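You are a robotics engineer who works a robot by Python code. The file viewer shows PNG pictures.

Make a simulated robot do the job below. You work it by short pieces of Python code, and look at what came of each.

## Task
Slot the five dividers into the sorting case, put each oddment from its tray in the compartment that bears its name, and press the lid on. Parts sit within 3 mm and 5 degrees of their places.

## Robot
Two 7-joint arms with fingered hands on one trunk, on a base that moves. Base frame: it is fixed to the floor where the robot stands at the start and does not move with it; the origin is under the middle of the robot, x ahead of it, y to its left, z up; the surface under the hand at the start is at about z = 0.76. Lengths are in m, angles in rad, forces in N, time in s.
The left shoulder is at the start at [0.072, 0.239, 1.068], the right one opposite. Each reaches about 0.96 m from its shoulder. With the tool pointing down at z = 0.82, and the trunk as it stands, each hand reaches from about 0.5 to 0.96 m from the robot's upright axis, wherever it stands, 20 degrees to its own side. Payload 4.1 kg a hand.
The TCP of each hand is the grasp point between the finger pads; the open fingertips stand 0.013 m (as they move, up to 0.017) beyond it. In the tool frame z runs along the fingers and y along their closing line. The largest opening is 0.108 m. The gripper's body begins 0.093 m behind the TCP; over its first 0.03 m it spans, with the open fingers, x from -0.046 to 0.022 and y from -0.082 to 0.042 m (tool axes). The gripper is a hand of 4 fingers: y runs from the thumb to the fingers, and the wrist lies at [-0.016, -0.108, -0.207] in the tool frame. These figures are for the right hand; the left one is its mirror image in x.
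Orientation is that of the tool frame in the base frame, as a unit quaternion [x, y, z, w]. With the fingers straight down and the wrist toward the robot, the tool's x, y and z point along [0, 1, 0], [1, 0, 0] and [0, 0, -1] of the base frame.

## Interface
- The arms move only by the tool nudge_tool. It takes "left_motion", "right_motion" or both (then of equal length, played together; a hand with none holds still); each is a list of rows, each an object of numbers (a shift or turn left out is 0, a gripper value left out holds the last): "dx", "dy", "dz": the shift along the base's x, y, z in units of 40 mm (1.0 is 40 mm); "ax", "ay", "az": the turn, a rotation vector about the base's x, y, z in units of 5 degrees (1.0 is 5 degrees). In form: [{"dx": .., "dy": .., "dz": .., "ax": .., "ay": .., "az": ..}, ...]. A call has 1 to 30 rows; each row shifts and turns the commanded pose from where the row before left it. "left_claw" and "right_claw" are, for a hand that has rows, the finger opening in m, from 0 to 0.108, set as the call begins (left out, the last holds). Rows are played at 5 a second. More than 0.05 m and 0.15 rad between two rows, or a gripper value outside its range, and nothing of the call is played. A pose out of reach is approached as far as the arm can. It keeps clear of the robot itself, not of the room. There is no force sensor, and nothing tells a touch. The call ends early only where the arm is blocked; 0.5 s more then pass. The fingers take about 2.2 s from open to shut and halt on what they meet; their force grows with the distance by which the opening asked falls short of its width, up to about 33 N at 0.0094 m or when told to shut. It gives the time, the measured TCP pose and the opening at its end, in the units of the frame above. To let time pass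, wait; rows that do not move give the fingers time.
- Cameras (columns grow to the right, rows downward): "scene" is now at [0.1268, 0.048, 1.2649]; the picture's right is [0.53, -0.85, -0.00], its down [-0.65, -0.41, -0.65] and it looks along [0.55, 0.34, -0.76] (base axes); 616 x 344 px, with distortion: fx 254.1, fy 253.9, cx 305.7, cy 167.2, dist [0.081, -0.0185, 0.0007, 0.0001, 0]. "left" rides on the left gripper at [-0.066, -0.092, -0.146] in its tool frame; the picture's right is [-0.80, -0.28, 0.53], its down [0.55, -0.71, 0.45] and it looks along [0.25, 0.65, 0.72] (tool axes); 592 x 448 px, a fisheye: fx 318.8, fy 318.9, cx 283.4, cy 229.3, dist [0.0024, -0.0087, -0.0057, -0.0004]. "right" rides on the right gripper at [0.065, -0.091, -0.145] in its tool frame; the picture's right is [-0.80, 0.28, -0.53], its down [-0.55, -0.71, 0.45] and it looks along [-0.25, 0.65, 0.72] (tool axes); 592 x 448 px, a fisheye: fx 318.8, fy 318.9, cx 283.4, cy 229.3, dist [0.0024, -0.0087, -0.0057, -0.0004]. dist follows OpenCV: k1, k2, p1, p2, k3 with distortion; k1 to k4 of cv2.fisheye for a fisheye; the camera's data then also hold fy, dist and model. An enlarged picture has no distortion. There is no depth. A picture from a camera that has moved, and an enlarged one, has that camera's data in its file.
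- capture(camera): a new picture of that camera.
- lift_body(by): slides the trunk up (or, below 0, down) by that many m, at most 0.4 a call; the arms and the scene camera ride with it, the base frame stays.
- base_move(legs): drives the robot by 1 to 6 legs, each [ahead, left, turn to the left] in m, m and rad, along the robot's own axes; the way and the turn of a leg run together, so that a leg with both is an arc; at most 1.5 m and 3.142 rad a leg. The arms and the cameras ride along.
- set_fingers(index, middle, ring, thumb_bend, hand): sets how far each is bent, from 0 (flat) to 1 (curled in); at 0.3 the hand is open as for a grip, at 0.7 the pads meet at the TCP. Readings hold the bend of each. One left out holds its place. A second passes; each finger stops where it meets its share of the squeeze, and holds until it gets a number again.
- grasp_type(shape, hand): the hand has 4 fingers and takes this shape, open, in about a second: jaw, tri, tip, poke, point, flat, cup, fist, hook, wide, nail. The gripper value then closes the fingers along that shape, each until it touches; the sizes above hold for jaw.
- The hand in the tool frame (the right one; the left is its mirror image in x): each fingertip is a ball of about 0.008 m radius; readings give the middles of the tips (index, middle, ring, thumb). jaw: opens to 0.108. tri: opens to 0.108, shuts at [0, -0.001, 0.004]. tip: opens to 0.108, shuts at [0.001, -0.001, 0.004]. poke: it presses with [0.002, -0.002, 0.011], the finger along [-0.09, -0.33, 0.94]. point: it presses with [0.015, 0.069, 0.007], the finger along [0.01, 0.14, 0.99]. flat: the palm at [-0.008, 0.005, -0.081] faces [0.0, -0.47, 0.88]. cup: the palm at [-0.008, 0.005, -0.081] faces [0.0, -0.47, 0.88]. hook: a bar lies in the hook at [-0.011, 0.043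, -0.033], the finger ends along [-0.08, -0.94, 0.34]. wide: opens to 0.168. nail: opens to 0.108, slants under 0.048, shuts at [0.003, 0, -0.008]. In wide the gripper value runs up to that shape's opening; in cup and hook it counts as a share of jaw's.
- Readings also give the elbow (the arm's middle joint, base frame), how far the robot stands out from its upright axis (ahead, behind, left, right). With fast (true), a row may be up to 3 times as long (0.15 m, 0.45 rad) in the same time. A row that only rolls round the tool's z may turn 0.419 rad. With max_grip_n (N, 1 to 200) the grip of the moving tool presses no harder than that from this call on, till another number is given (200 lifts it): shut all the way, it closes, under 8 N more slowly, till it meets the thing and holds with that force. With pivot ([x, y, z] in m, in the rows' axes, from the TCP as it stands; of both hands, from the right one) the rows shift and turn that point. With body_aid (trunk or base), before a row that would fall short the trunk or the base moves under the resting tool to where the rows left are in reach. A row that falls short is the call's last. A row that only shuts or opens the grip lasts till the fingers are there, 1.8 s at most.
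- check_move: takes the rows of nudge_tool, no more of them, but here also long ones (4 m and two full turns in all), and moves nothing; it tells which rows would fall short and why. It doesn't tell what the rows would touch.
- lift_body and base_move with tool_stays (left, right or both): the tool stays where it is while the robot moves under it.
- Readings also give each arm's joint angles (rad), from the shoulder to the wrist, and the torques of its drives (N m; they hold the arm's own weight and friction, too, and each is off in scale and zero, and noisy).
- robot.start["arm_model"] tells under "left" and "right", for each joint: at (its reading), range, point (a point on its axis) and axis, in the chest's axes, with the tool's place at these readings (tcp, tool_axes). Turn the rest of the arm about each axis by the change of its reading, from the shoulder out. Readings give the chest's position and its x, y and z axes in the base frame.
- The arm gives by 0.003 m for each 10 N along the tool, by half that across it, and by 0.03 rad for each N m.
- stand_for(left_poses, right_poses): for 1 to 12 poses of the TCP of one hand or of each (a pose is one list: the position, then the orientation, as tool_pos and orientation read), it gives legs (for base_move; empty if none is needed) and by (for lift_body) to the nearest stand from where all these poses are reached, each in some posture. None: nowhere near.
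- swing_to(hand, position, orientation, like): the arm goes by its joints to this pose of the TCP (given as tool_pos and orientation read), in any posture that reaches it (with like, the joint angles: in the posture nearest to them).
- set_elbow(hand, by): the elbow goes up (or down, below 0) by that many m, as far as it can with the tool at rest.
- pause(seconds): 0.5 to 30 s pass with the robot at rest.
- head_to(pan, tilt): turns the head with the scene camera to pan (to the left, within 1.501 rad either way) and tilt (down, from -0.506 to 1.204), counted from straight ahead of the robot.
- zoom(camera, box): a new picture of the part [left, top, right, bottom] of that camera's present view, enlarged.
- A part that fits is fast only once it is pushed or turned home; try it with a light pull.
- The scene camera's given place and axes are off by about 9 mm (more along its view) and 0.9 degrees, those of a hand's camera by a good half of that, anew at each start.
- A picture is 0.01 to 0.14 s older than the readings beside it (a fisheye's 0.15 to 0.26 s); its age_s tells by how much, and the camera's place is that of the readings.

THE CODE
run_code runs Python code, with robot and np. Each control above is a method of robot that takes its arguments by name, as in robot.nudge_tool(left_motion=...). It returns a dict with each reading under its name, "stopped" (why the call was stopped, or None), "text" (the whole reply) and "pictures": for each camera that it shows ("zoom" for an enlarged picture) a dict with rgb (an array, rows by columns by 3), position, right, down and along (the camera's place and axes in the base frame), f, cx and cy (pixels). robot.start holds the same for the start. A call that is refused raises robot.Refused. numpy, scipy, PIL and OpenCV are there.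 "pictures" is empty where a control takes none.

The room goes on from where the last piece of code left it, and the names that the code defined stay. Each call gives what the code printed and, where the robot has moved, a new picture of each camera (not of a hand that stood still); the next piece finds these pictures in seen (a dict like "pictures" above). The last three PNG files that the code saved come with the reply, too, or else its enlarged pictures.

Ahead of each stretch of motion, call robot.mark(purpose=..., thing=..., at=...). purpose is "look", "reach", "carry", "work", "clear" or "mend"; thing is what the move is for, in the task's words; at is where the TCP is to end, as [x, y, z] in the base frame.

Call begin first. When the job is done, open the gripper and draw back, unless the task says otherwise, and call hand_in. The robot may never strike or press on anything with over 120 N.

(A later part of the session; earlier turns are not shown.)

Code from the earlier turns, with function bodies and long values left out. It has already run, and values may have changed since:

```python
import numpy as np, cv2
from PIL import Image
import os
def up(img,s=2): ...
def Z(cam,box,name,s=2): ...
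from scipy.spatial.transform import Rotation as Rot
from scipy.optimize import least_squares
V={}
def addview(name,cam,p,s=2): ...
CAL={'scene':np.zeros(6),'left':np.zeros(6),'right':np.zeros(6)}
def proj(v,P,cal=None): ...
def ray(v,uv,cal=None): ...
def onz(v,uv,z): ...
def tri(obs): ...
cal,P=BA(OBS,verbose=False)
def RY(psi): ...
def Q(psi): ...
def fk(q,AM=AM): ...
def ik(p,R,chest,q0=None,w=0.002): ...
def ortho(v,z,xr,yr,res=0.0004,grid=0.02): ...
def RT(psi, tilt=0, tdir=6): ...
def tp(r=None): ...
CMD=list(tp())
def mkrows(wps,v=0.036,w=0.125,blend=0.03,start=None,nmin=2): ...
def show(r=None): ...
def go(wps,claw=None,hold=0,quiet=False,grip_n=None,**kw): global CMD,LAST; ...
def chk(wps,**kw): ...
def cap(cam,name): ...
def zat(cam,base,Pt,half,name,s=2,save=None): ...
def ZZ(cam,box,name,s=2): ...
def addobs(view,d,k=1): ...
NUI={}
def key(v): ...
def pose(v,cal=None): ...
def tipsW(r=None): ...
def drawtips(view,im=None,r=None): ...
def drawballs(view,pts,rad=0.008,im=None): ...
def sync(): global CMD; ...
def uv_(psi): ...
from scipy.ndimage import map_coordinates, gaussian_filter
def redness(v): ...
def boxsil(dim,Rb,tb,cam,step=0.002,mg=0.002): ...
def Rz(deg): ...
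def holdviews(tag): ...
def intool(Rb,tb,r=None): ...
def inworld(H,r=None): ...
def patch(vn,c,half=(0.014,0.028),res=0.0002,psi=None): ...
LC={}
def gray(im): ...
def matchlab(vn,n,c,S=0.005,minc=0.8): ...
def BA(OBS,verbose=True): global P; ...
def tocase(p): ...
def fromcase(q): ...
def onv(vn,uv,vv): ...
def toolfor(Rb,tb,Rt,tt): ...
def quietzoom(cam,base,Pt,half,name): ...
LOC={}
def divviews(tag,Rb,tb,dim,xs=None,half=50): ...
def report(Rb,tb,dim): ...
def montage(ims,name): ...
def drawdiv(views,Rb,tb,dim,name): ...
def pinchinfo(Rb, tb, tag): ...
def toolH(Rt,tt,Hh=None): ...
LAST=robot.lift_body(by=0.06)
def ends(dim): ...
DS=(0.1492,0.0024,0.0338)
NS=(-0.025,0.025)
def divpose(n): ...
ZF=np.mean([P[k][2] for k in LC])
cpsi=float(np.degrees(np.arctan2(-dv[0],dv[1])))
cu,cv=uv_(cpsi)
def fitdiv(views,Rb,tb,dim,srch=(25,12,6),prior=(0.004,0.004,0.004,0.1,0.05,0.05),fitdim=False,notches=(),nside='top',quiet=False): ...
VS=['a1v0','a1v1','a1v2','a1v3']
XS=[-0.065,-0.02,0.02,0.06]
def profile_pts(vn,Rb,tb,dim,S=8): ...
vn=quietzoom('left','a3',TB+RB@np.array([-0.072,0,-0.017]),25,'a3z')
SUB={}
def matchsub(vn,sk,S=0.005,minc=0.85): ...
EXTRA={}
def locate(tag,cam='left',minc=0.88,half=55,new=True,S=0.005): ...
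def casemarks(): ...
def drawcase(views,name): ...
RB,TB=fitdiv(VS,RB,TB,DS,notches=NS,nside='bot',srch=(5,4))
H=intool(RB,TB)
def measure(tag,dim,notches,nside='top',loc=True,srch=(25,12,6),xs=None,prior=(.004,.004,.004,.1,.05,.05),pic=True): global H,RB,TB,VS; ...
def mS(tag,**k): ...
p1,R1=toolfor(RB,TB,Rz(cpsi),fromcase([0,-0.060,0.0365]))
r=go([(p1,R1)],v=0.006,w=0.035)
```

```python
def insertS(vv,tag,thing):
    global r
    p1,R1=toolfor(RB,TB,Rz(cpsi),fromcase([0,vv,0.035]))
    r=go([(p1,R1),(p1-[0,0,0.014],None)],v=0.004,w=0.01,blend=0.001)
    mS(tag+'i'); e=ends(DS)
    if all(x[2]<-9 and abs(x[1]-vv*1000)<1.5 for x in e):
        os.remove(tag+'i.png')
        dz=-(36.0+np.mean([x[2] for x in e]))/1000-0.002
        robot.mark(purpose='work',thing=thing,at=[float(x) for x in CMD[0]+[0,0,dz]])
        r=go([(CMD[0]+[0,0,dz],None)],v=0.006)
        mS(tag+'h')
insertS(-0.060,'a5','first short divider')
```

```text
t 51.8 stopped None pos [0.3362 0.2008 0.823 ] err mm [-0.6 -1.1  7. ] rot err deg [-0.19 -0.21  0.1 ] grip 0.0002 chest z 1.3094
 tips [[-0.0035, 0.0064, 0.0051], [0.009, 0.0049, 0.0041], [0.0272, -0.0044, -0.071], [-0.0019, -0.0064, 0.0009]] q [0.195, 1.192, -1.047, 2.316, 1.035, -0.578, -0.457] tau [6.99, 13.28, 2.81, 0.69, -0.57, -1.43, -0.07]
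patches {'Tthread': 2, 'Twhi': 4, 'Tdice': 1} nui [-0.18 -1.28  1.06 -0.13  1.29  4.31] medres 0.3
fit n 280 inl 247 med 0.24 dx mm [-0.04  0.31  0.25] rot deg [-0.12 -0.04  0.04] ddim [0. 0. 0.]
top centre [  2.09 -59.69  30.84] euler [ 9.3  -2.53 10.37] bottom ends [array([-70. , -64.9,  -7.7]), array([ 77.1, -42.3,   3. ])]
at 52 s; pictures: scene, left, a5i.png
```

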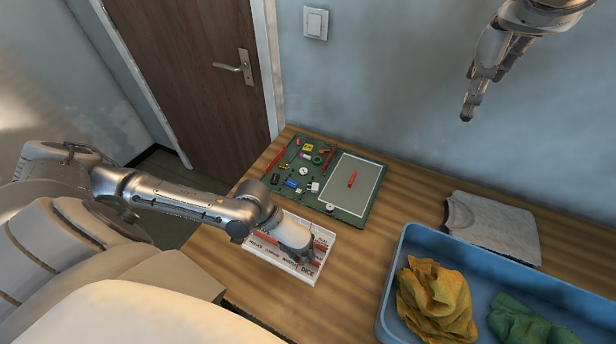

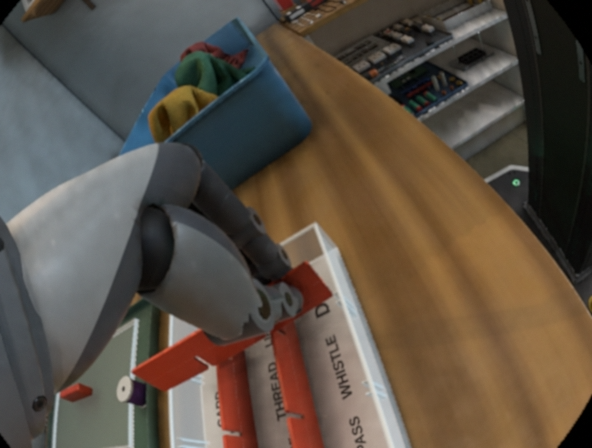

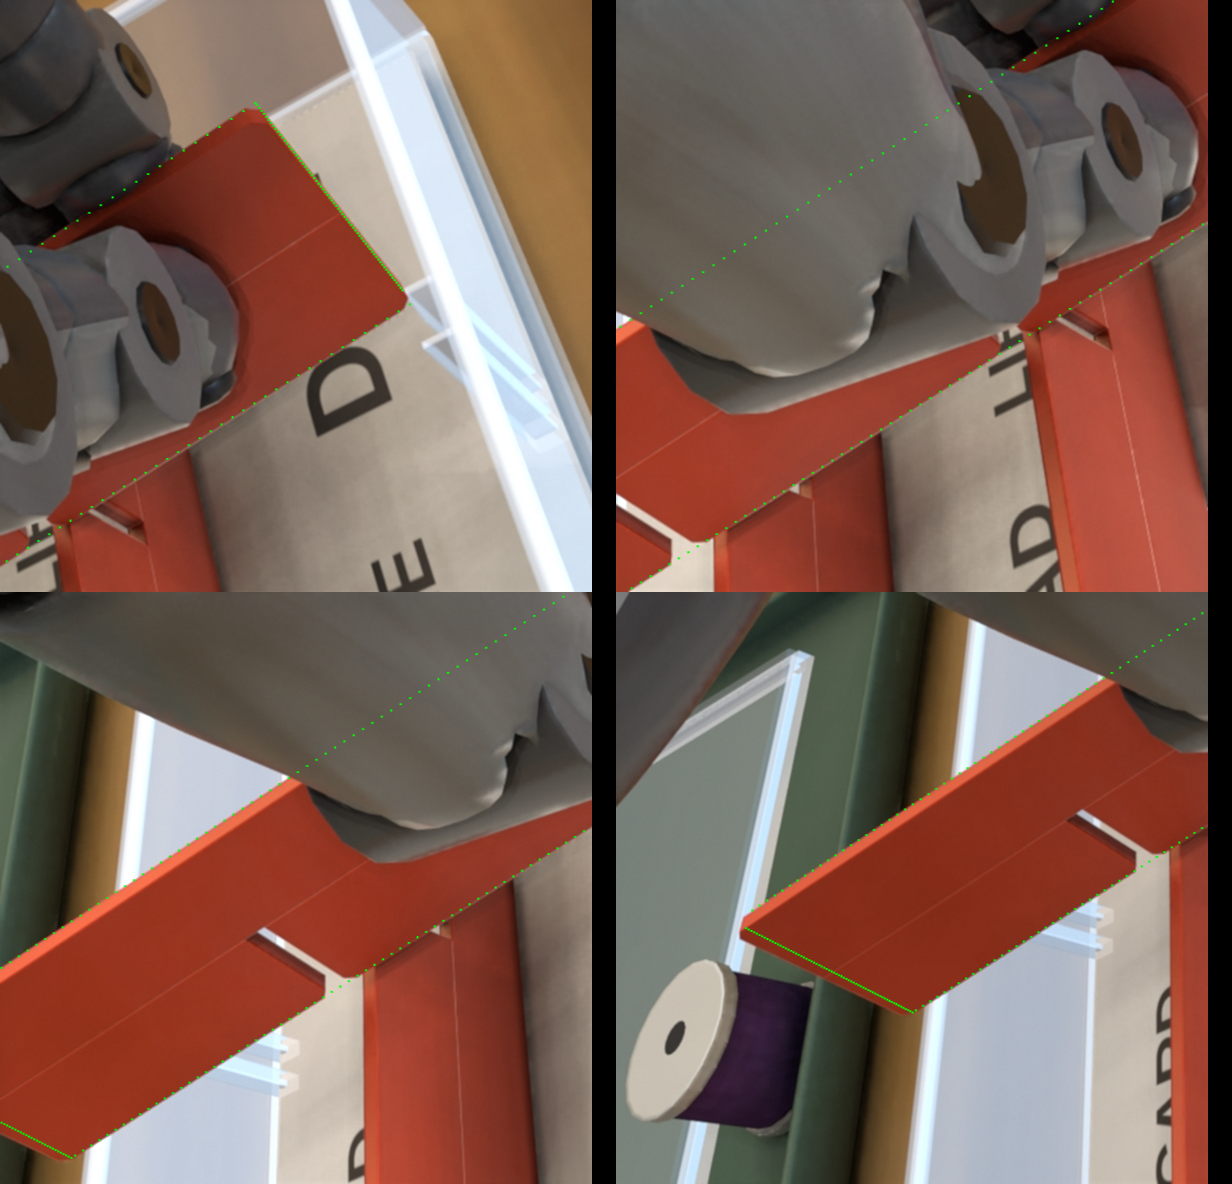

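```python
robot.mark(purpose='mend',thing='first short divider',at=[float(x) for x in CMD[0]+[0,0,0.026]])
r=go([(CMD[0]+[0,0,0.026],None)],v=0.008)
mS('a6',srch=(40,25,12,6)); pinchinfo(RB,TB,'S3')
```

```text
t 53.7 stopped None pos [0.3357 0.2019 0.8425] err mm [-1.1  0.   0.5] rot err deg [0.03 0.05 0.2 ] grip 0.0 chest z 1.3085
 tips [[-0.0098, 0.0032, 0.0042], [0.0087, 0.006, 0.0046], [0.0272, -0.0044, -0.071], [-0.0015, -0.0077, 0.0028]] q [0.199, 1.225, -1.028, 2.367, 1.035, -0.597, -0.421] tau [10.77, 12.87, 7.1, 5.79, -0.67, 1.19, 0.08]
patches {'Tthread': 3, 'Twhi': 4, 'Tdice': 1} nui [ 0.2  -1.54  0.06 -0.54  0.61  3.65] medres 0.1
fit n 69 inl 50 med 0.20 dx mm [-0.08 -0.2   0.13] rot deg [-0.27 -0.07 -0.35] ddim [ 0. -0. -0.]
top centre [  1.9  -57.79  47.88] euler [2.53 1.51 7.83] bottom ends [array([-73.5, -56.7,  15.9]), array([ 75.5, -49.7,  12.9])]
S3 top edge at tool x=0: [ 0.   0.4 -7.4] along -53.2 yaw 0.22
at 54 s; pictures: scene, left, a6.png
```

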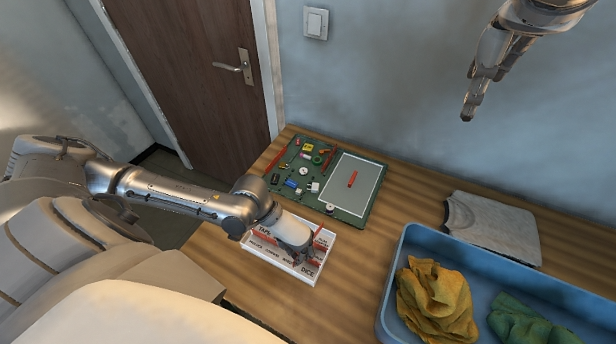

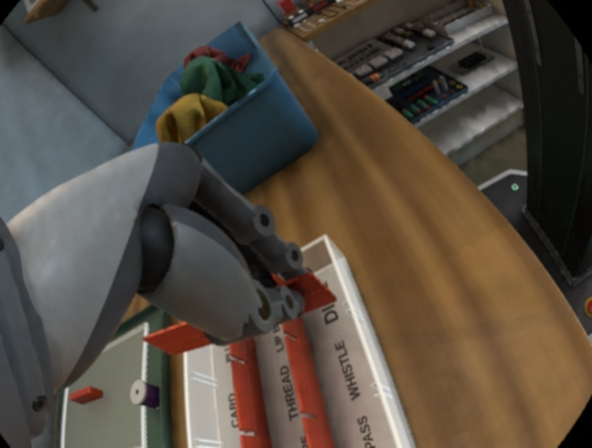

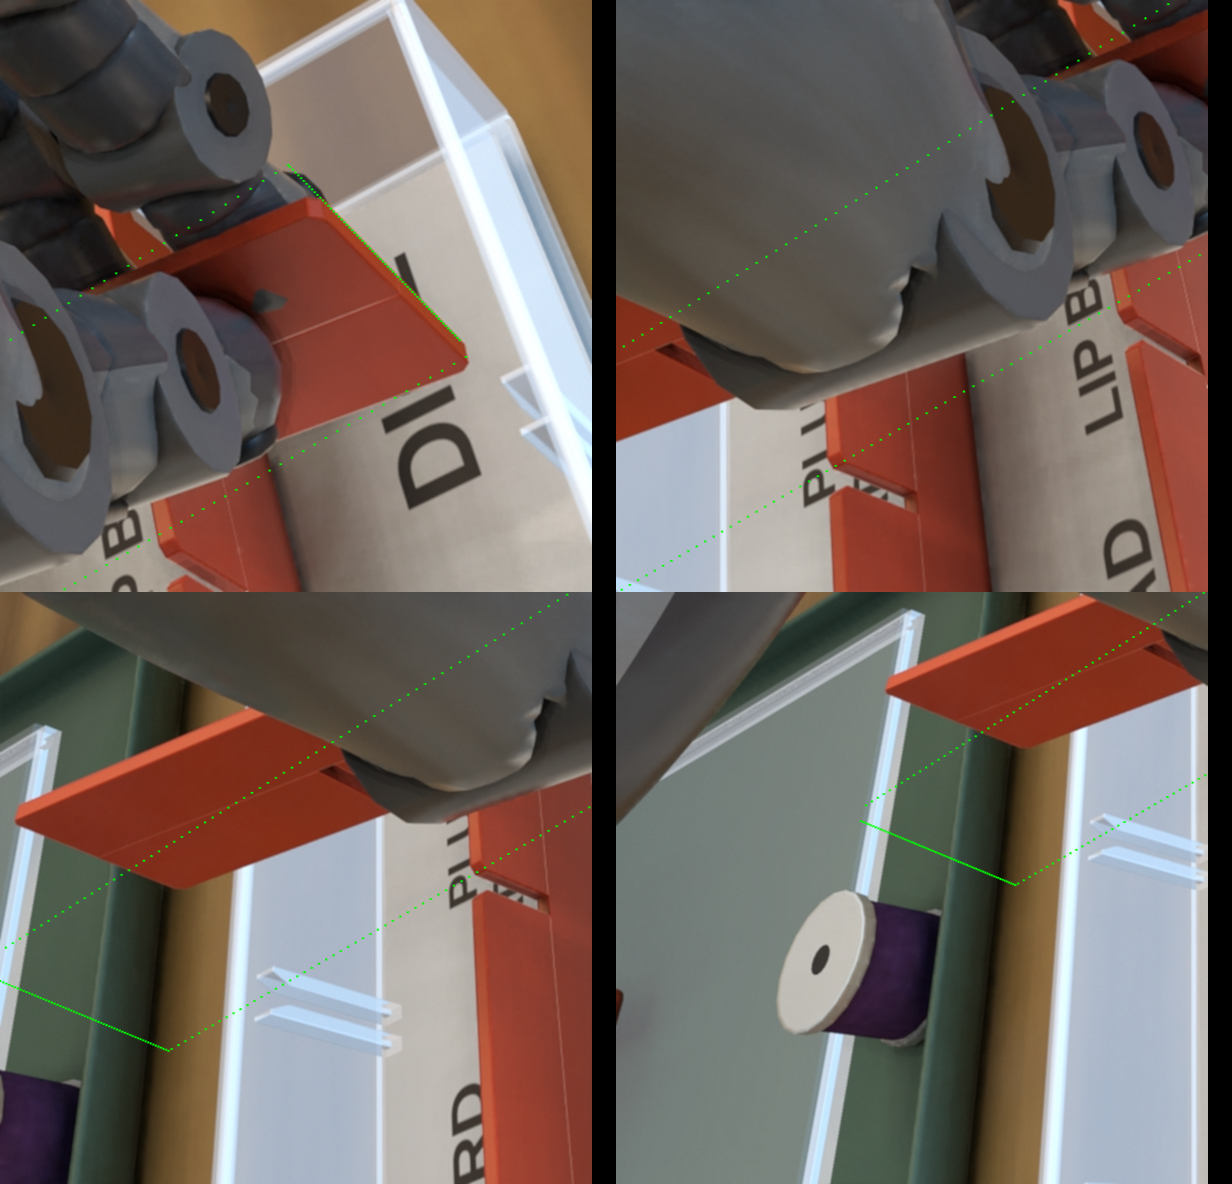

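```python
def initdiv(cl,Rb,tb,dim):
    def res(x):
        R=Rb@Rot.from_rotvec(x[3:]).as_matrix(); t=tb+x[:3]
        return np.concatenate([((proj(vn,t+R@np.array([sx*(dim[0]/2-.0005),0,-(dim[2]-.0005) if bot else -.0005]))[0]+.5)/V[vn]['s']-.5-np.array(uv))/3 for vn,sx,bot,uv in cl]+[x/np.array([.01]*3+[.3]*3)])
    x=least_squares(res,np.zeros(6),x_scale=[.001]*3+[.01]*3).x
    return Rb@Rot.from_rotvec(x[3:]).as_matrix(),tb+x[:3]
Rb,tb=initdiv([('a6v0',-1,0,(315,207)),('a6v0',-1,1,(463,356)),('a6v3',1,0,(273,92)),('a6v3',1,1,(410,151))],RB,TB,DS)
H=intool(Rb,tb); mS('a7'); pinchinfo(RB,TB,'S3')
```

```text
patches {'Tthread': 3, 'Twhi': 4, 'Tdice': 1} nui [ 0.2  -1.54  0.06 -0.54  0.61  3.65] medres 0.1
fit n 332 inl 266 med 0.42 dx mm [ 0. -0. -0.] rot deg [-0. -0.  0.] ddim [ 0. -0. -0.]
top centre [  0.51 -67.37  47.74] euler [-6.82 -0.73  2.78] bottom ends [array([-73.1, -56.8,  13.5]), array([ 75. , -74.6,  14.5])]
S3 top edge at tool x=0: [ 0.   1.1 -5.7] along -52.2 yaw 9.9
at 54 s; pictures: a7.png
```

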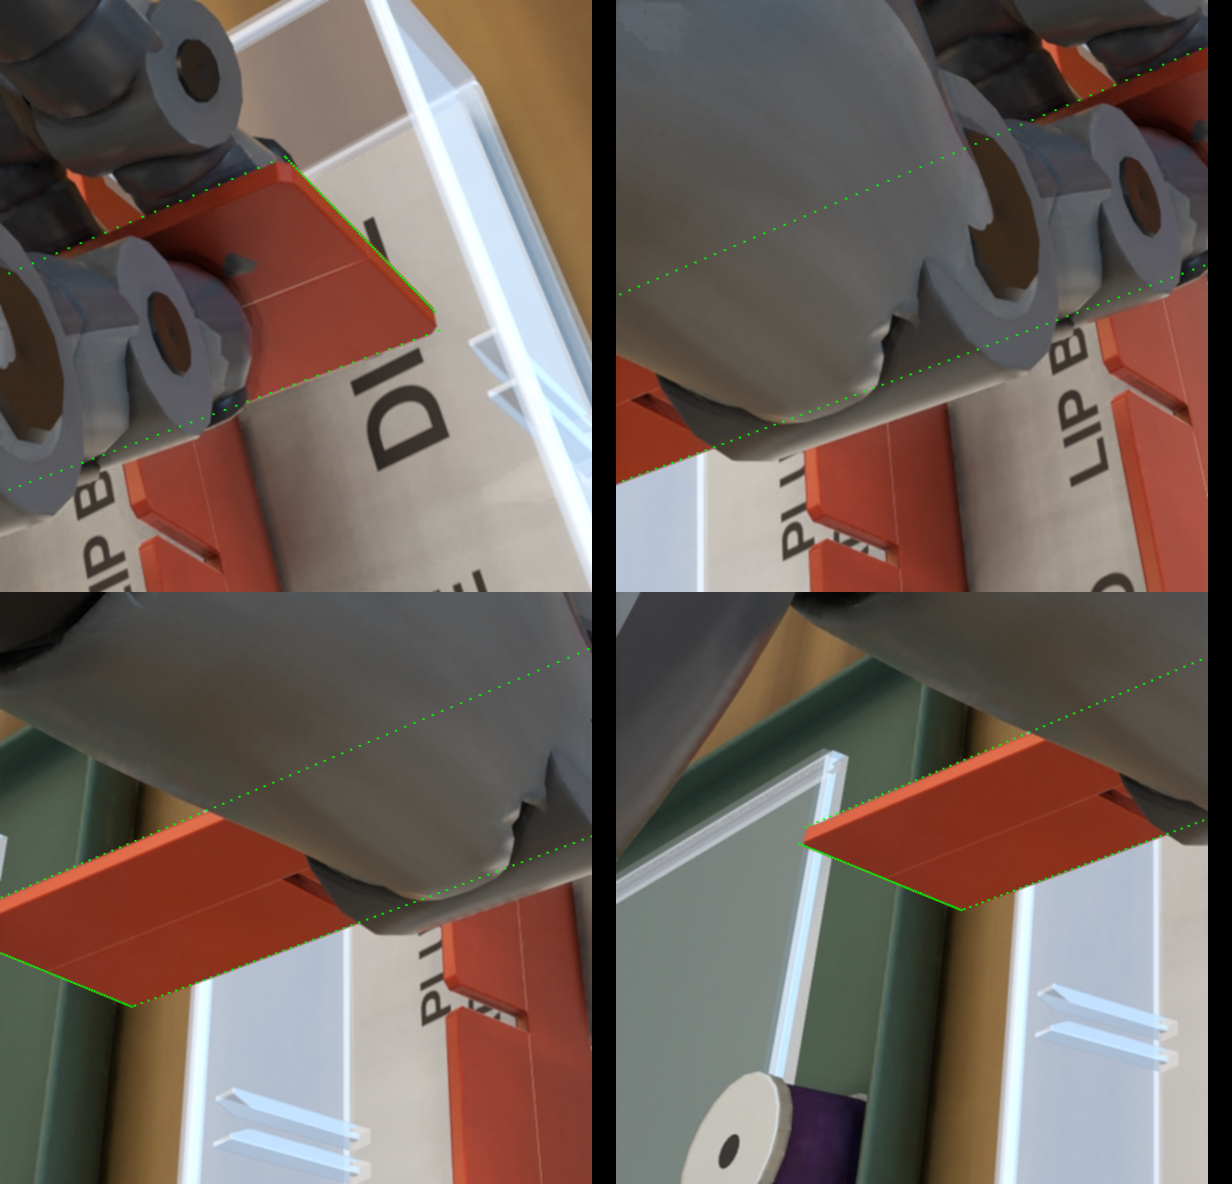

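```python
def nose(vv,zfar,th=3.0,ufar=0.0733,dim=DS):
    Rt=Rz(cpsi)@Rot.from_euler('y',th,degrees=True).as_matrix()
    return Rt,fromcase([ufar,vv,zfar])-Rt@np.array([dim[0]/2,0,-dim[2]])
p1,R1=toolfor(RB,TB,*nose(-0.060,0.002))
chk([(p1+[0,0,.004],R1),(p1,None)])
robot.mark(purpose='carry',thing='first short divider',at=[float(p1[0]),float(p1[1]),0.793])
r=go([(p1+[0,0,.004],R1),(p1,None)],v=0.005,w=0.04,blend=0.002)
mS('a8'); pinchinfo(RB,TB,'S3')
```

```text
3 every row is in reach
left fingertips at the last pose, as now bent (base frame): [[0.328, 0.195, 0.834], [0.345, 0.198, 0.833], [0.363, 0.225, 0.904], [0.331, 0.209, 0.834]]
t 55.6 stopped None pos [0.3341 0.2029 0.837 ] err mm [-2.   0.2  0.1] rot err deg [0.04 0.06 0.27] grip 0.0 chest z 1.3085
 tips [[-0.0106, 0.0046, 0.0048], [0.0107, 0.005, 0.0036], [0.0272, -0.0044, -0.071], [-0.0008, -0.0086, 0.0017]] q [0.141, 1.22, -0.991, 2.344, 1.038, -0.538, -0.337] tau [9.71, 13.97, 7.65, 6.38, -0.86, 1.22, 0.07]
patches {'Tthread': 2, 'Twhi': 4, 'Tdice': 1} nui [ 1.24 -0.31 -1.29 -0.43  1.55  4.79] medres 0.2
fit n 90 inl 64 med 0.26 dx mm [ 0.07 -0.18 -0.04] rot deg [-0.4  -0.15 -0.02] ddim [-0. -0. -0.]
top centre [  1.44 -59.77  38.99] euler [ 3.44  0.7  -0.16] bottom ends [array([-73.4, -64.3,   6.1]), array([ 75.5, -55.4,   4.3])]
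S3 top edge at tool x=0: [ 0.  4. -3.] along -53.5 yaw 6.95
at 56 s; pictures: scene, left, a8.png
```

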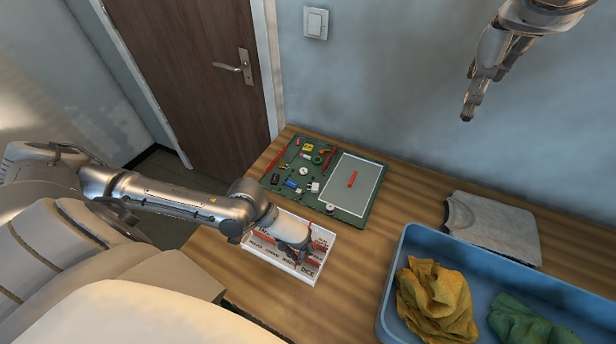

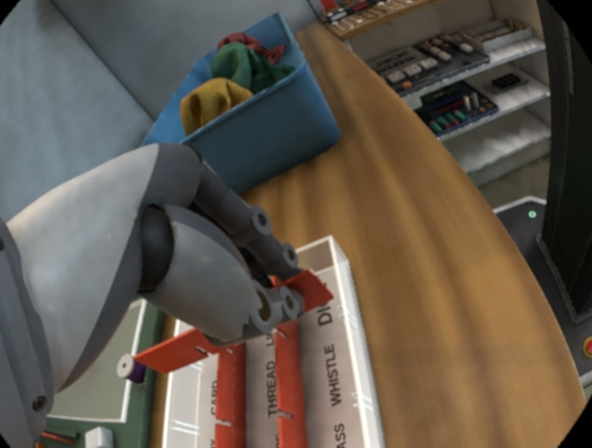

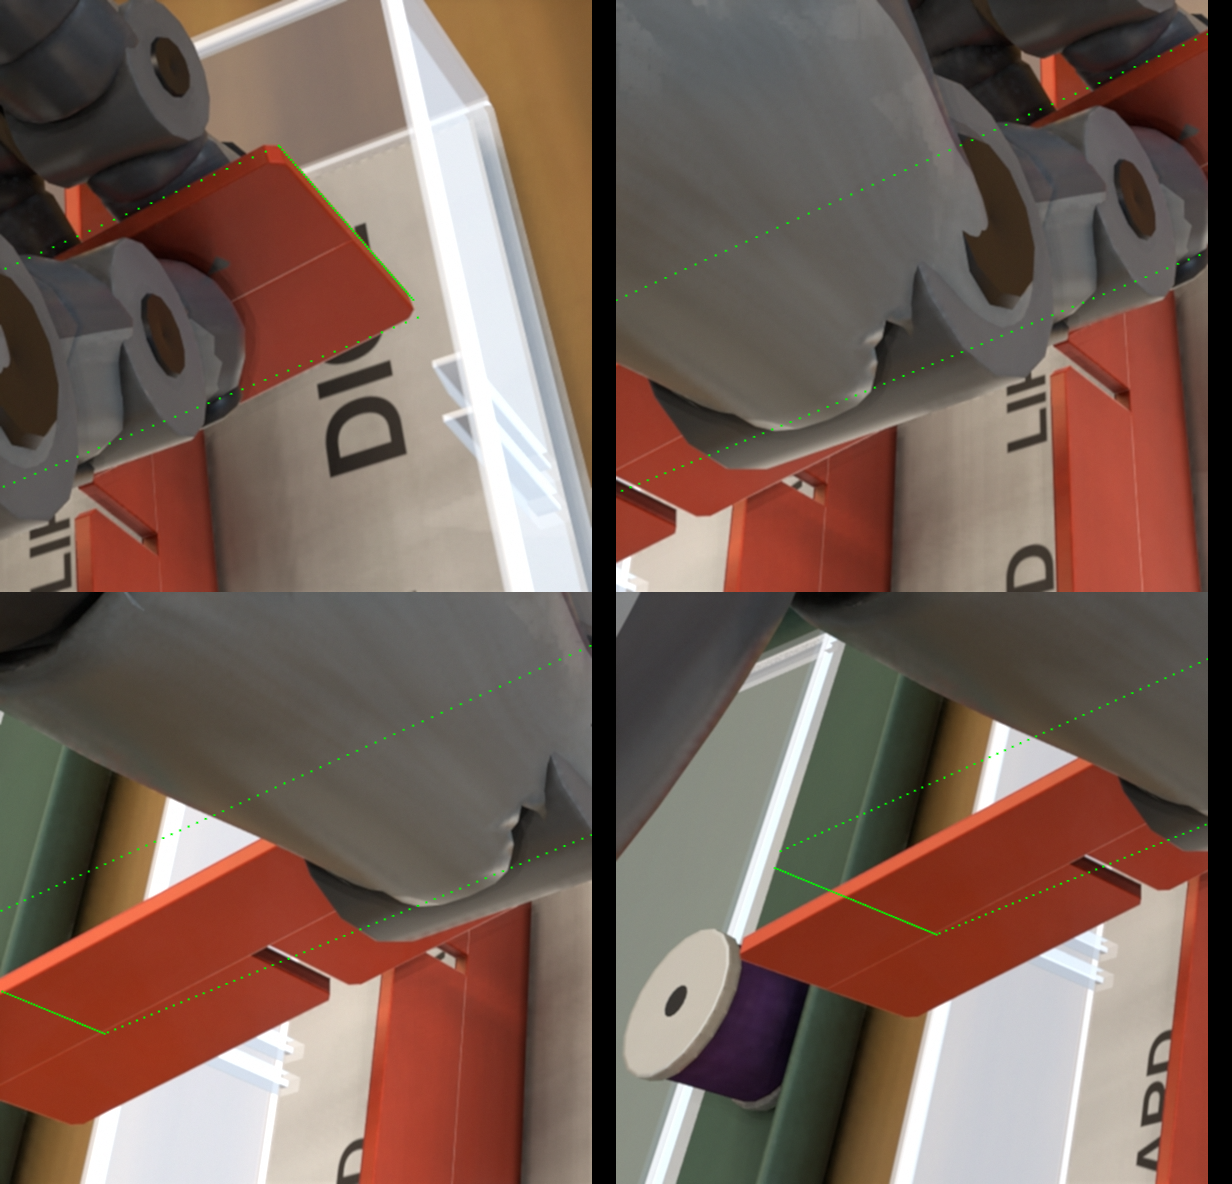

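```python
def score(views,Rb,tb,dim):
    sc=0
    for vn in views:
        v=V[vn]; pts,dirs,cen=boxsil(dim,Rb,tb,pose(v)[1],step=0.003)
        ins=pts+np.where(dirs[:,:1]>0,np.sign(cen[2]-pts[:,2:3])*np.array([0,0,.003]),-np.sign(pts[:,:1])*np.array([.003,0,0])); out=2*pts-ins
        red=redness(v); val=[]
        for q in (ins,out):
            u=(proj(v,q@Rb.T+tb)+.5)/v['s']-.5; val.append(map_coordinates(red,[u[:,1],u[:,0]],order=0,cval=np.nan))
        sc+=np.sum((val[0]>0.21)&(val[1]<0.19))
    return sc
def coarse(views,Rb,tb,dim):
    p,R=tp(); s0=(Rb.T@(p-tb))[0]; piv=tb+Rb@np.array([s0,0,-0.009]); best=(-1,)
    for it,(sy,sp,sr,ny) in enumerate(((1.5,1.5,4,8),(0.6,0.7,2,2))):
        for yw in np.arange(-ny,ny+1)*sy:
            for pt in np.arange(-2,3)*sp:
                for rl in np.arange(-1,2)*sr:
                    D=Rb@Rot.from_euler('xyz',[rl,pt,yw],degrees=True).as_matrix()@Rb.T; R2,t2=D@Rb,piv+D@(tb-piv)
                    s=score(views,R2,t2,dim)
                    if s>best[0]: best=(s,R2,t2)
        Rb,tb=best[1:]
    return Rb,tb
def measure(tag,dim,notches,nside='top',loc=True,srch=(25,12,6),xs=None,prior=(.004,.004,.004,.1,.05,.05),pic=True,search=True):
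    global H,RB,TB,VS
    if loc: locate(tag)
    else: cap('left',tag)
    Rb,tb=inworld(H); VS=divviews(tag,Rb,tb,dim,xs)
    if search: Rb,tb=coarse(VS,Rb,tb,dim)
    RB,TB=fitdiv(VS,Rb,tb,dim,notches=notches,nside=nside,prior=prior,srch=srch,quiet=True)
    RB,TB=fitdiv(VS,RB,TB,dim,notches=notches,nside=nside,prior=prior,srch=(5,4))
    if pic: drawdiv(VS,RB,TB,dim,tag+'.png')
    H=intool(RB,TB); report(RB,TB,dim)
mS('a9',pic=False); pinchinfo(RB,TB,'S3'); print(LAST['left_bend'])
LAST=robot.pause(seconds=1.0); show(); print(LAST['left_bend'])
mS('a10'); pinchinfo(RB,TB,'S3')
```

```text
patches {'Tthread': 2, 'Twhi': 4, 'Tdice': 1} nui [ 1.24 -0.31 -1.29 -0.43  1.54  4.8 ] medres 0.2
fit n 323 inl 222 med 0.49 dx mm [-0.    0.    0.01] rot deg [ 0.01 -0.01  0.01] ddim [-0.  0.  0.]
top centre [ -0.33 -51.06  42.8 ] euler [ 8.54  0.65 -0.43] bottom ends [array([-74.5, -62.4,   9.9]), array([ 73.1, -40.2,   8.1])]
S3 top edge at tool x=0: [ 0.   0.5 -7.4] along -52.6 yaw 1.91
[0.7, 0.71, 1.0, 0.68]
t 56.6 stopped None pos [0.3341 0.2029 0.8371] err mm [-2.   0.2  0.2] rot err deg [ 0.17 -0.04  0.16] grip 0.0 chest z 1.3085
 tips [[-0.0108, 0.0028, 0.0036], [0.0107, 0.005, 0.0036], [0.0272, -0.0044, -0.071], [-0.0008, -0.0086, 0.0017]] q [0.141, 1.22, -0.991, 2.344, 1.037, -0.538, -0.337] tau [11.05, 13.7, 6.62, 6.79, -0.65, 1.26, -0.02]
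[0.71, 0.71, 1.0, 0.68]
patches {'Tthread': 2, 'Twhi': 4, 'Tdice': 1} nui [ 1.21 -0.26 -1.39 -0.37  1.49  4.79] medres 0.2
fit n 351 inl 272 med 0.26 dx mm [ 0.01 -0.01 -0.02] rot deg [-0.   -0.    0.01] ddim [-0.  0.  0.]
top centre [ -0.08 -53.01  41.45] euler [ 6.34  2.03 -0.83] bottom ends [array([-75.4, -61.7,  10.4]), array([ 72.8, -45.3,   4.9])]
S3 top edge at tool x=0: [ 0.   0.4 -7.3] along -52.7 yaw 3.76
at 57 s; pictures: scene, a10.png
```

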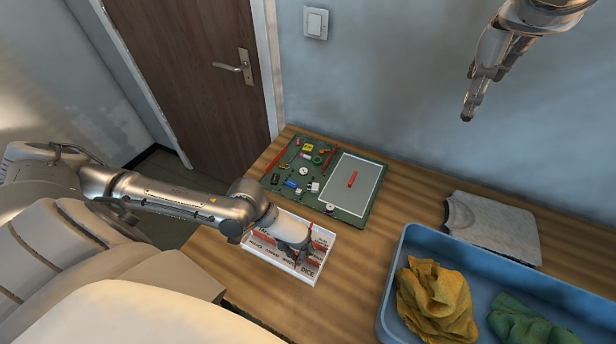

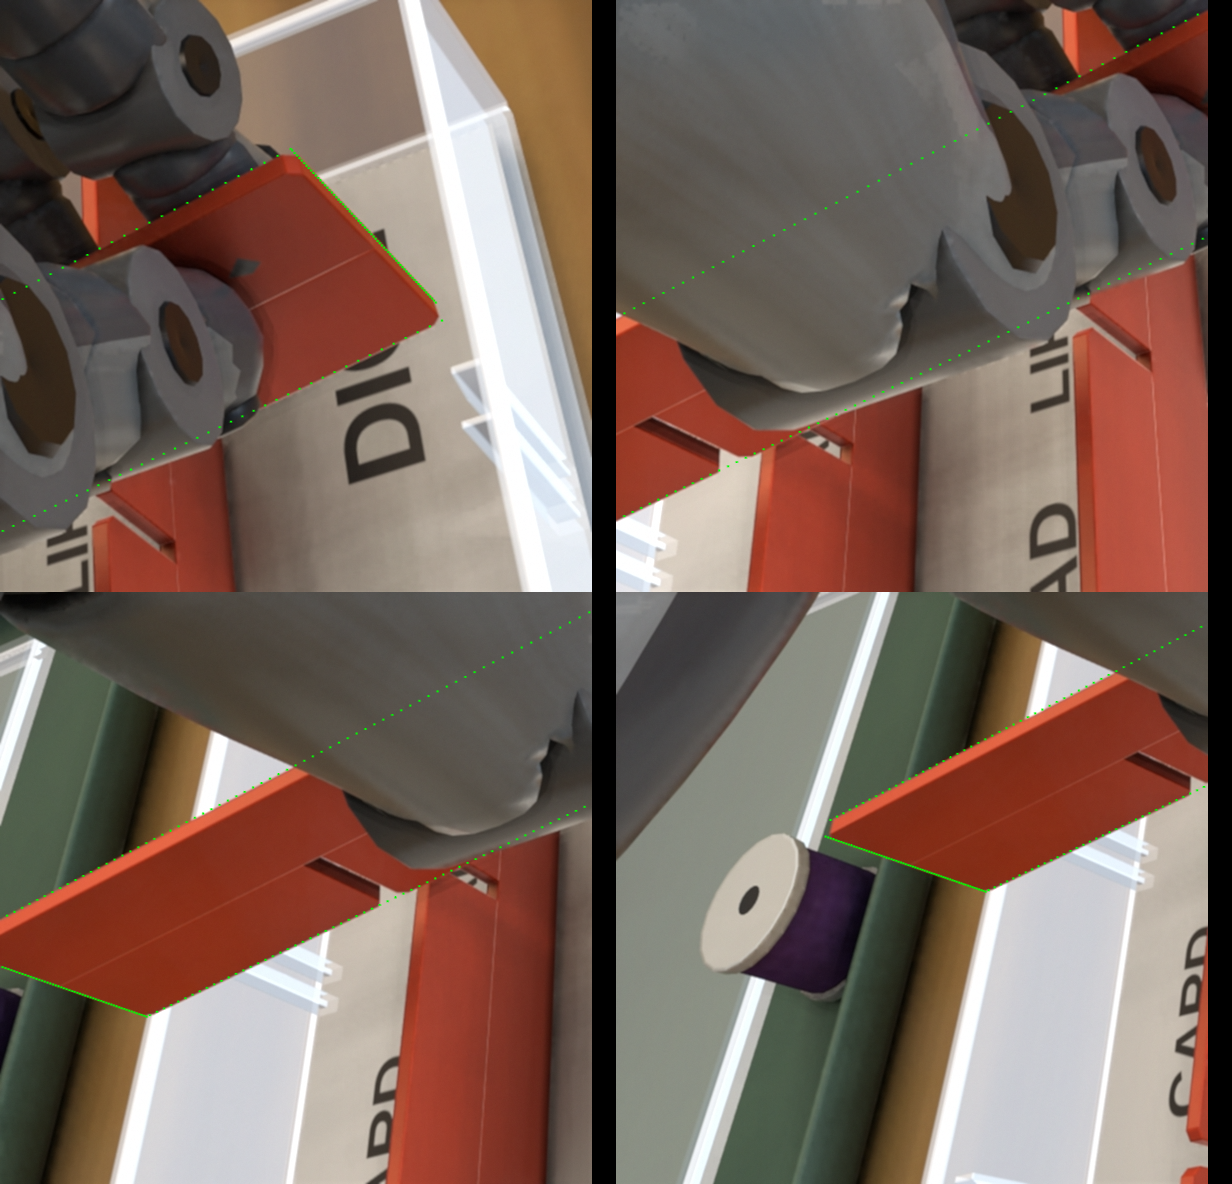

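```python
for i in range(2):
    LAST=robot.pause(seconds=0.8); print(LAST['t'],LAST['left_bend'],LAST['left_fingertips'])
    mS('a11_%d'%i,pic=False,loc=False); pinchinfo(RB,TB,'S3')
```

```text
57.4 [0.7, 0.71, 1.0, 0.68] [[-0.0078, 0.0045, 0.0044], [0.0098, 0.004, 0.004], [0.0272, -0.0044, -0.071], [-0.0008, -0.0086, 0.0017]]
fit n 343 inl 248 med 0.33 dx mm [-0.   -0.01 -0.01] rot deg [ 0.01 -0.01  0.  ] ddim [ 0. -0. -0.]
top centre [ -0.43 -49.15  42.92] euler [10.59  0.24 -0.32] bottom ends [array([-73.9, -63. ,   9.5]), array([ 72.8, -35.6,   8.7])]
S3 top edge at tool x=0: [ 0.   0.4 -7.1] along -52.9 yaw -0.19
58.2 [0.7, 0.71, 1.0, 0.68] [[-0.0078, 0.0045, 0.0044], [0.009, 0.0051, 0.0044], [0.0272, -0.0044, -0.071], [-0.0008, -0.0086, 0.0017]]
fit n 362 inl 248 med 0.52 dx mm [-0.01  0.02  0.02] rot deg [-0.01  0.01 -0.01] ddim [-0.  0.  0.]
top centre [ -0.23 -49.86  42.57] euler [ 9.73  0.8  -0.47] bottom ends [array([-74.2, -62.7,   9.9]), array([ 72.8, -37.5,   7.6])]
S3 top edge at tool x=0: [ 0.   0.4 -7.3] along -52.9 yaw 0.58
at 58 s; pictures: scene, 411_zoom.png, 412_zoom.png, 413_zoom.png
```

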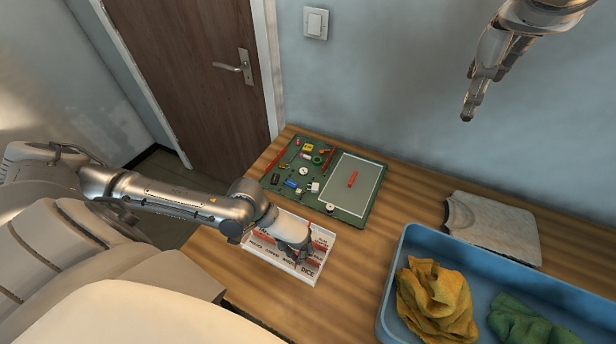

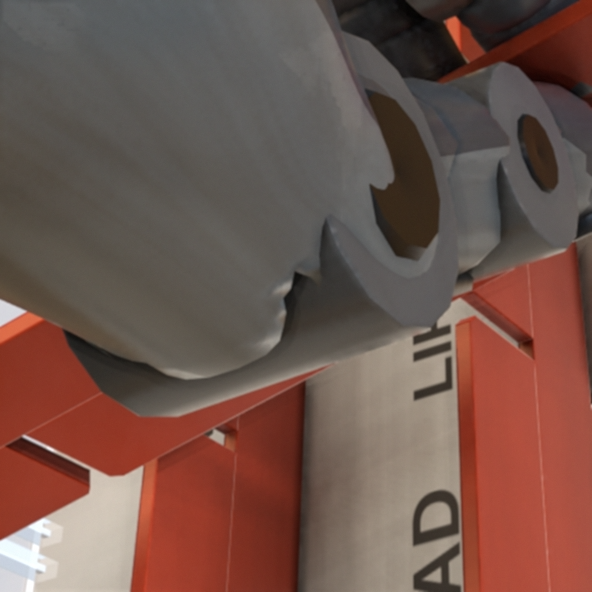

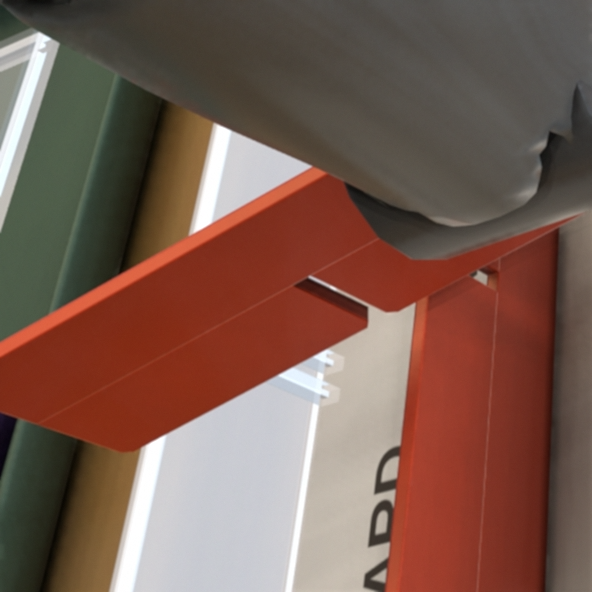

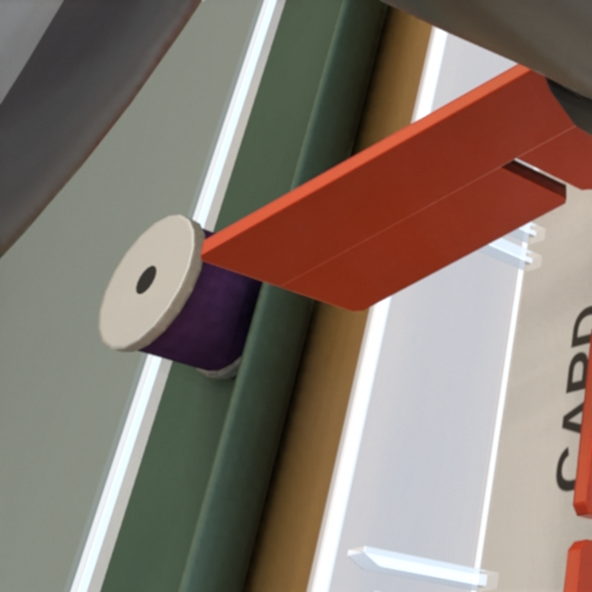

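```python
p,R=tp(); piv=TB+RB@np.array([-0.0529,0,-0.009]); D=Rz(-1.0); RBm,TBm=D@RB,piv+D@(TB-piv)
p1,R1=toolfor(RBm,TBm,*nose(-0.060,0.004,th=2.0))
r=go([(p1,R1)],v=0.005,w=0.04,grip_n=9); print(LAST['left_bend'])
mS('a12',pic=False); pinchinfo(RB,TB,'S3')
LAST=robot.pause(seconds=0.6); print(LAST['t'],LAST['left_bend'],LAST['left_fingertips'])
mS('a13'); pinchinfo(RB,TB,'S3')
```

```text
t 59.9 stopped None pos [0.3354 0.2008 0.8358] err mm [ 0.1 -0.5  0. ] rot err deg [0.13 0.17 0.22] grip 0.0 chest z 1.3085
 tips [[-0.0093, 0.0034, 0.0035], [0.0087, 0.005, 0.0035], [0.0272, -0.0044, -0.071], [-0.0016, -0.0097, 0.0028]] q [0.293, 1.234, -1.079, 2.313, 1.288, -0.579, -0.56] tau [13.11, 12.89, 7.7, 5.72, -0.5, 1.01, 0.05]
[0.7, 0.71, 1.0, 0.68]
patches {'Tthread': 4, 'Tlip': 1, 'Twhi': 4, 'Tdice': 1} nui [ 1.07 -1.17 -1.1   0.01  2.18  3.51] medres 0.2
fit n 358 inl 282 med 0.49 dx mm [-0.    0.02  0.02] rot deg [-0.01  0.01 -0.  ] ddim [-0.  0.  0.]
top centre [  0.68 -62.62  39.45] euler [-2.49  3.13 -2.49] bottom ends [array([-75.6, -60.7,   9.7]), array([ 73.2, -67.5,   1.8])]
S3 top edge at tool x=0: [ 0.  -0.5 -7.5] along -51.9 yaw 4.12
60.5 [0.7, 0.7, 1.0, 0.69] [[-0.0093, 0.0034, 0.0035], [0.0087, 0.005, 0.0035], [0.0272, -0.0044, -0.071], [-0.0004, -0.0094, 0.0023]]
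patches {'Tthread': 4, 'Tlip': 1, 'Twhi': 4, 'Tdice': 2} nui [ 1.14 -0.91 -0.99 -0.45  3.36  3.28] medres 0.2
fit n 356 inl 285 med 0.29 dx mm [ 0.01 -0.01 -0.02] rot deg [-0.   -0.01  0.01] ddim [-0.  0.  0.]
top centre [  0.66 -62.36  38.63] euler [-2.17  3.89 -3.36] bottom ends [array([-76. , -61.2,   9.8]), array([ 72.7, -67.4,   0.1])]
S3 top edge at tool x=0: [ 0.  -0.5 -7.4] along -51.9 yaw 3.78
at 60 s; pictures: scene, left, a13.png
```

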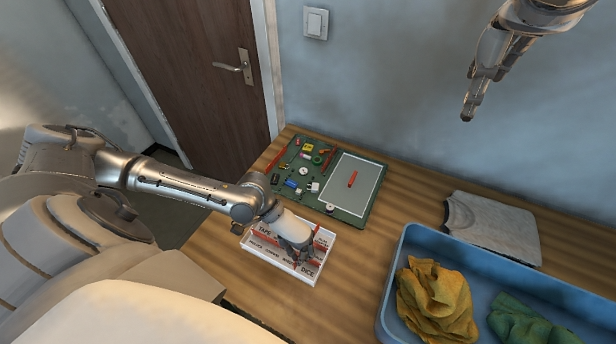

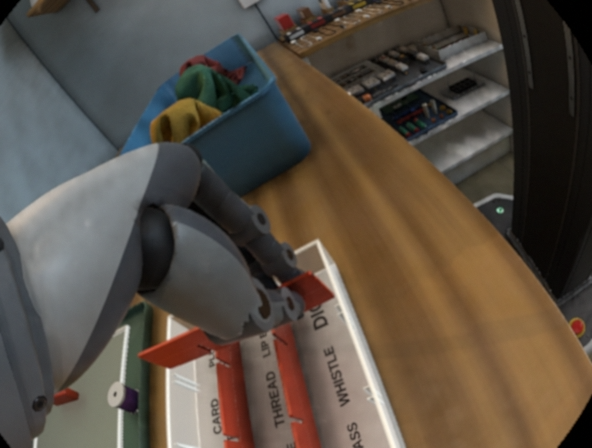

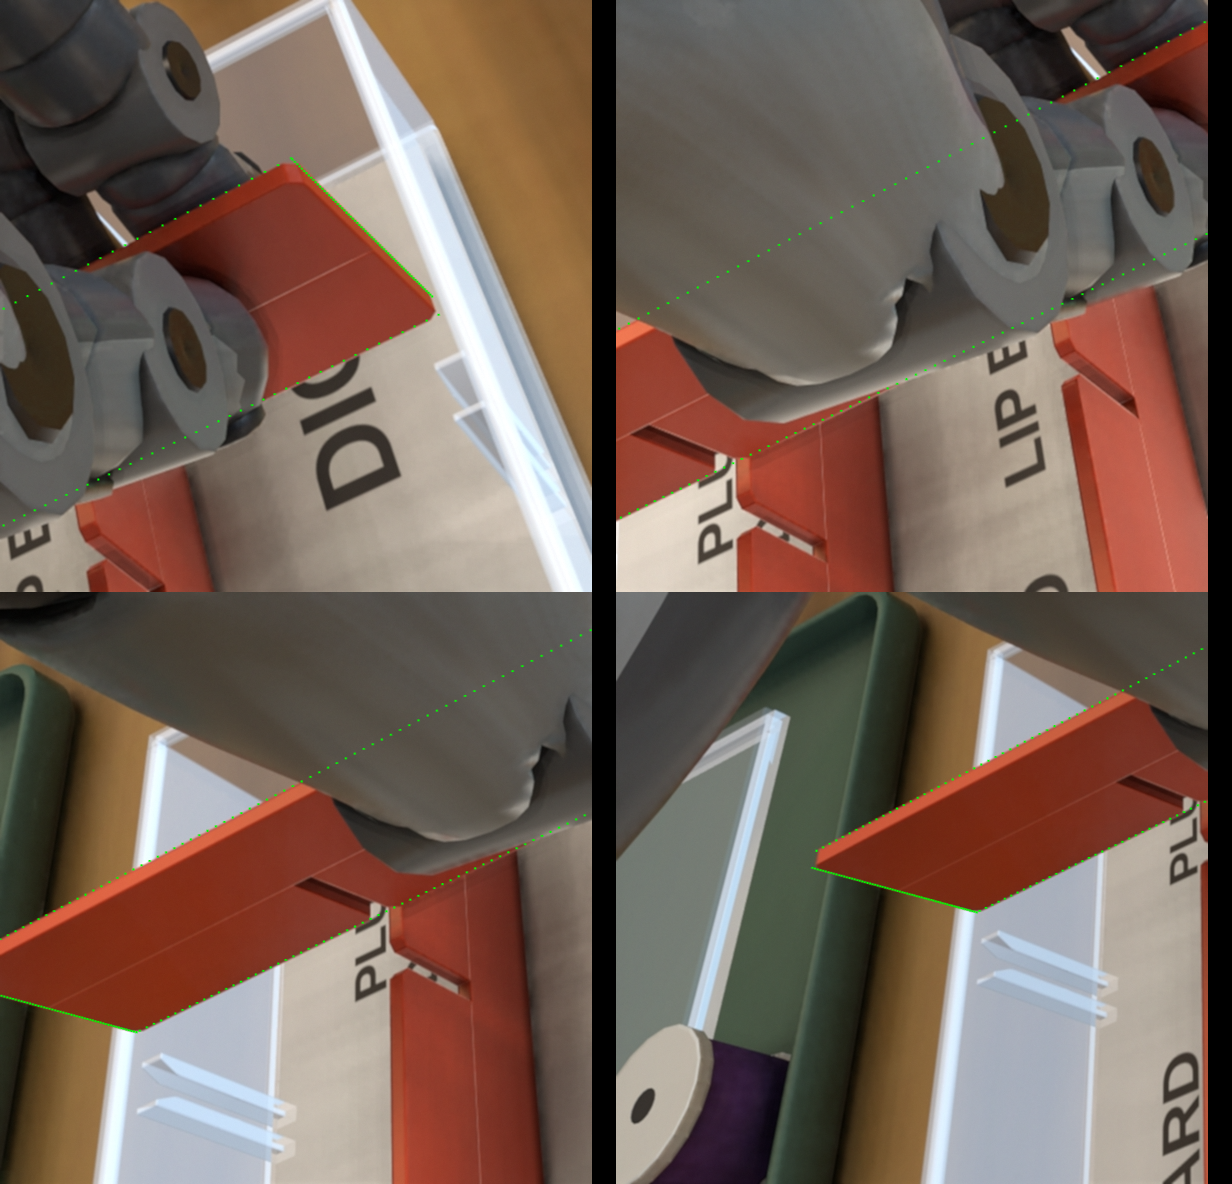

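```python
p1,R1=toolfor(RB,TB,*nose(-0.060,0.0,th=3.3))
r=go([(p1,R1)],v=0.004,w=0.03); print(LAST['left_bend'])
mS('a14',pic=False); pinchinfo(RB,TB,'S3')
drawcase([VS[0],VS[3]],'t.png')
```

```text
t 62.0 stopped None pos [0.3337 0.2013 0.836 ] err mm [-1.7 -0.6  1.3] rot err deg [-0.08  0.24 -0.03] grip 0.0 chest z 1.3085
 tips [[-0.0093, 0.0034, 0.0035], [0.0087, 0.005, 0.0035], [0.0272, -0.0044, -0.071], [-0.0004, -0.0094, 0.0023]] q [0.26, 1.213, -1.063, 2.337, 1.124, -0.634, -0.408] tau [11.61, 13.22, 7.4, 5.71, -0.71, 1.27, -0.09]
[0.7, 0.7, 1.0, 0.68]
patches {'Tthread': 4, 'Twhi': 4, 'Tdice': 1} nui [ 0.84 -0.46 -0.71  0.08  1.95  4.93] medres 0.2
fit n 356 inl 289 med 0.48 dx mm [ 0.02 -0.05 -0.06] rot deg [ 0.02 -0.02  0.02] ddim [-0.  0.  0.]
top centre [ -0.03 -60.27  37.31] euler [-0.17  4.   -0.22] bottom ends [array([-76.8, -60.2,   8.8]), array([ 72. , -60.7,  -1.6])]
S3 top edge at tool x=0: [ 0.  -0.5 -6. ] along -53.0 yaw 3.64
at 62 s; pictures: scene, left, t.png
```

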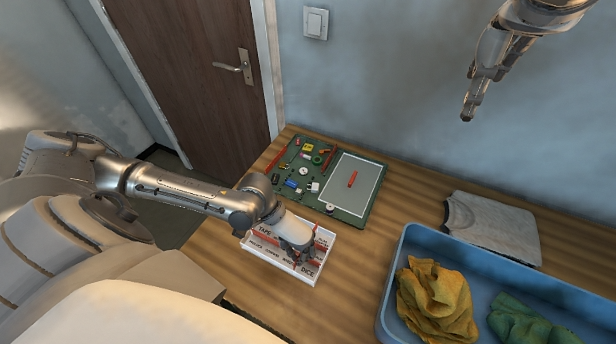

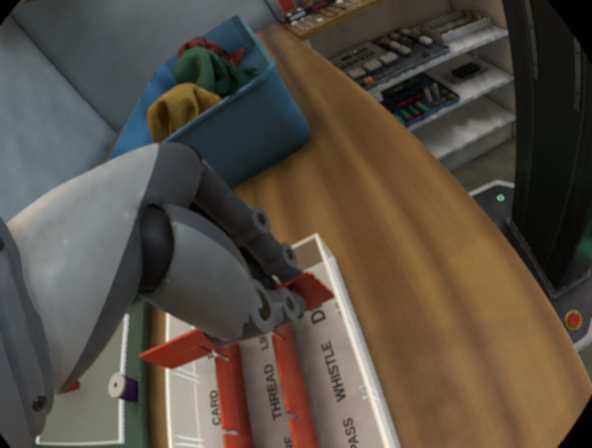

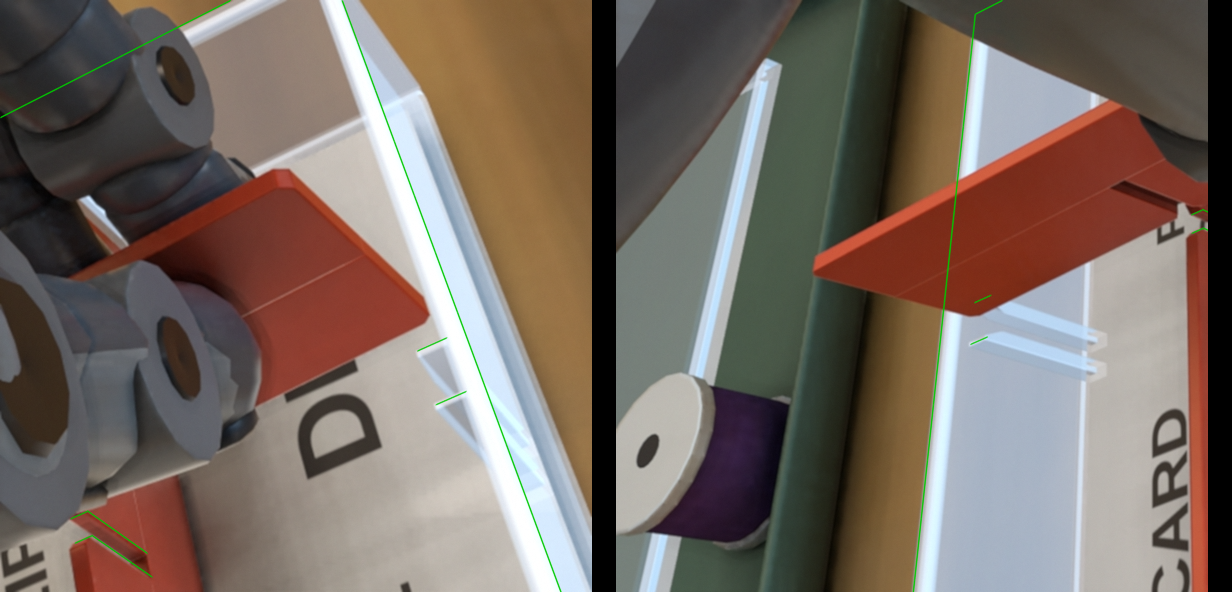

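```python
w1=toolfor(RB,TB,*nose(-0.060,-0.0075,th=4.0,ufar=0.0733)); w2=toolfor(RB,TB,*nose(-0.060,-0.0125,th=1.0,ufar=0.0740))
r=go([w1,w2],v=0.0035,w=0.015,blend=0.001)
mS('a15'); pinchinfo(RB,TB,'S3')
```

```text
t 64.1 stopped None pos [0.3345 0.2015 0.8169] err mm [-1.1 -0.6 -0.4] rot err deg [-0.09 -0.2   0.16] grip 0.0004 chest z 1.3085
 tips [[-0.01, 0.0037, 0.0034], [0.0087, 0.005, 0.0035], [0.0272, -0.0044, -0.071], [-0.0004, -0.0094, 0.0023]] q [0.202, 1.182, -1.063, 2.313, 1.004, -0.607, -0.405] tau [10.79, 12.73, 7.52, 7.0, -0.8, 1.18, 0.1]
patches {'Tthread': 2, 'Twhi': 4} nui [-0.21 -2.48 -0.68 -0.32  1.2   5.17] medres 0.2
fit n 322 inl 265 med 0.26 dx mm [-0.01  0.03  0.04] rot deg [-0.    0.02 -0.01] ddim [-0.  0.  0.]
top centre [ -0.11 -59.8   22.65] euler [-0.29  0.61 -0.67] bottom ends [array([-75.1, -59.8, -10.4]), array([ 74.1, -60.6, -11.9])]
S3 top edge at tool x=0: [ 0.  -0.8 -7.4] along -52.3 yaw 4.13
at 64 s; pictures: scene, left, a15.png
```

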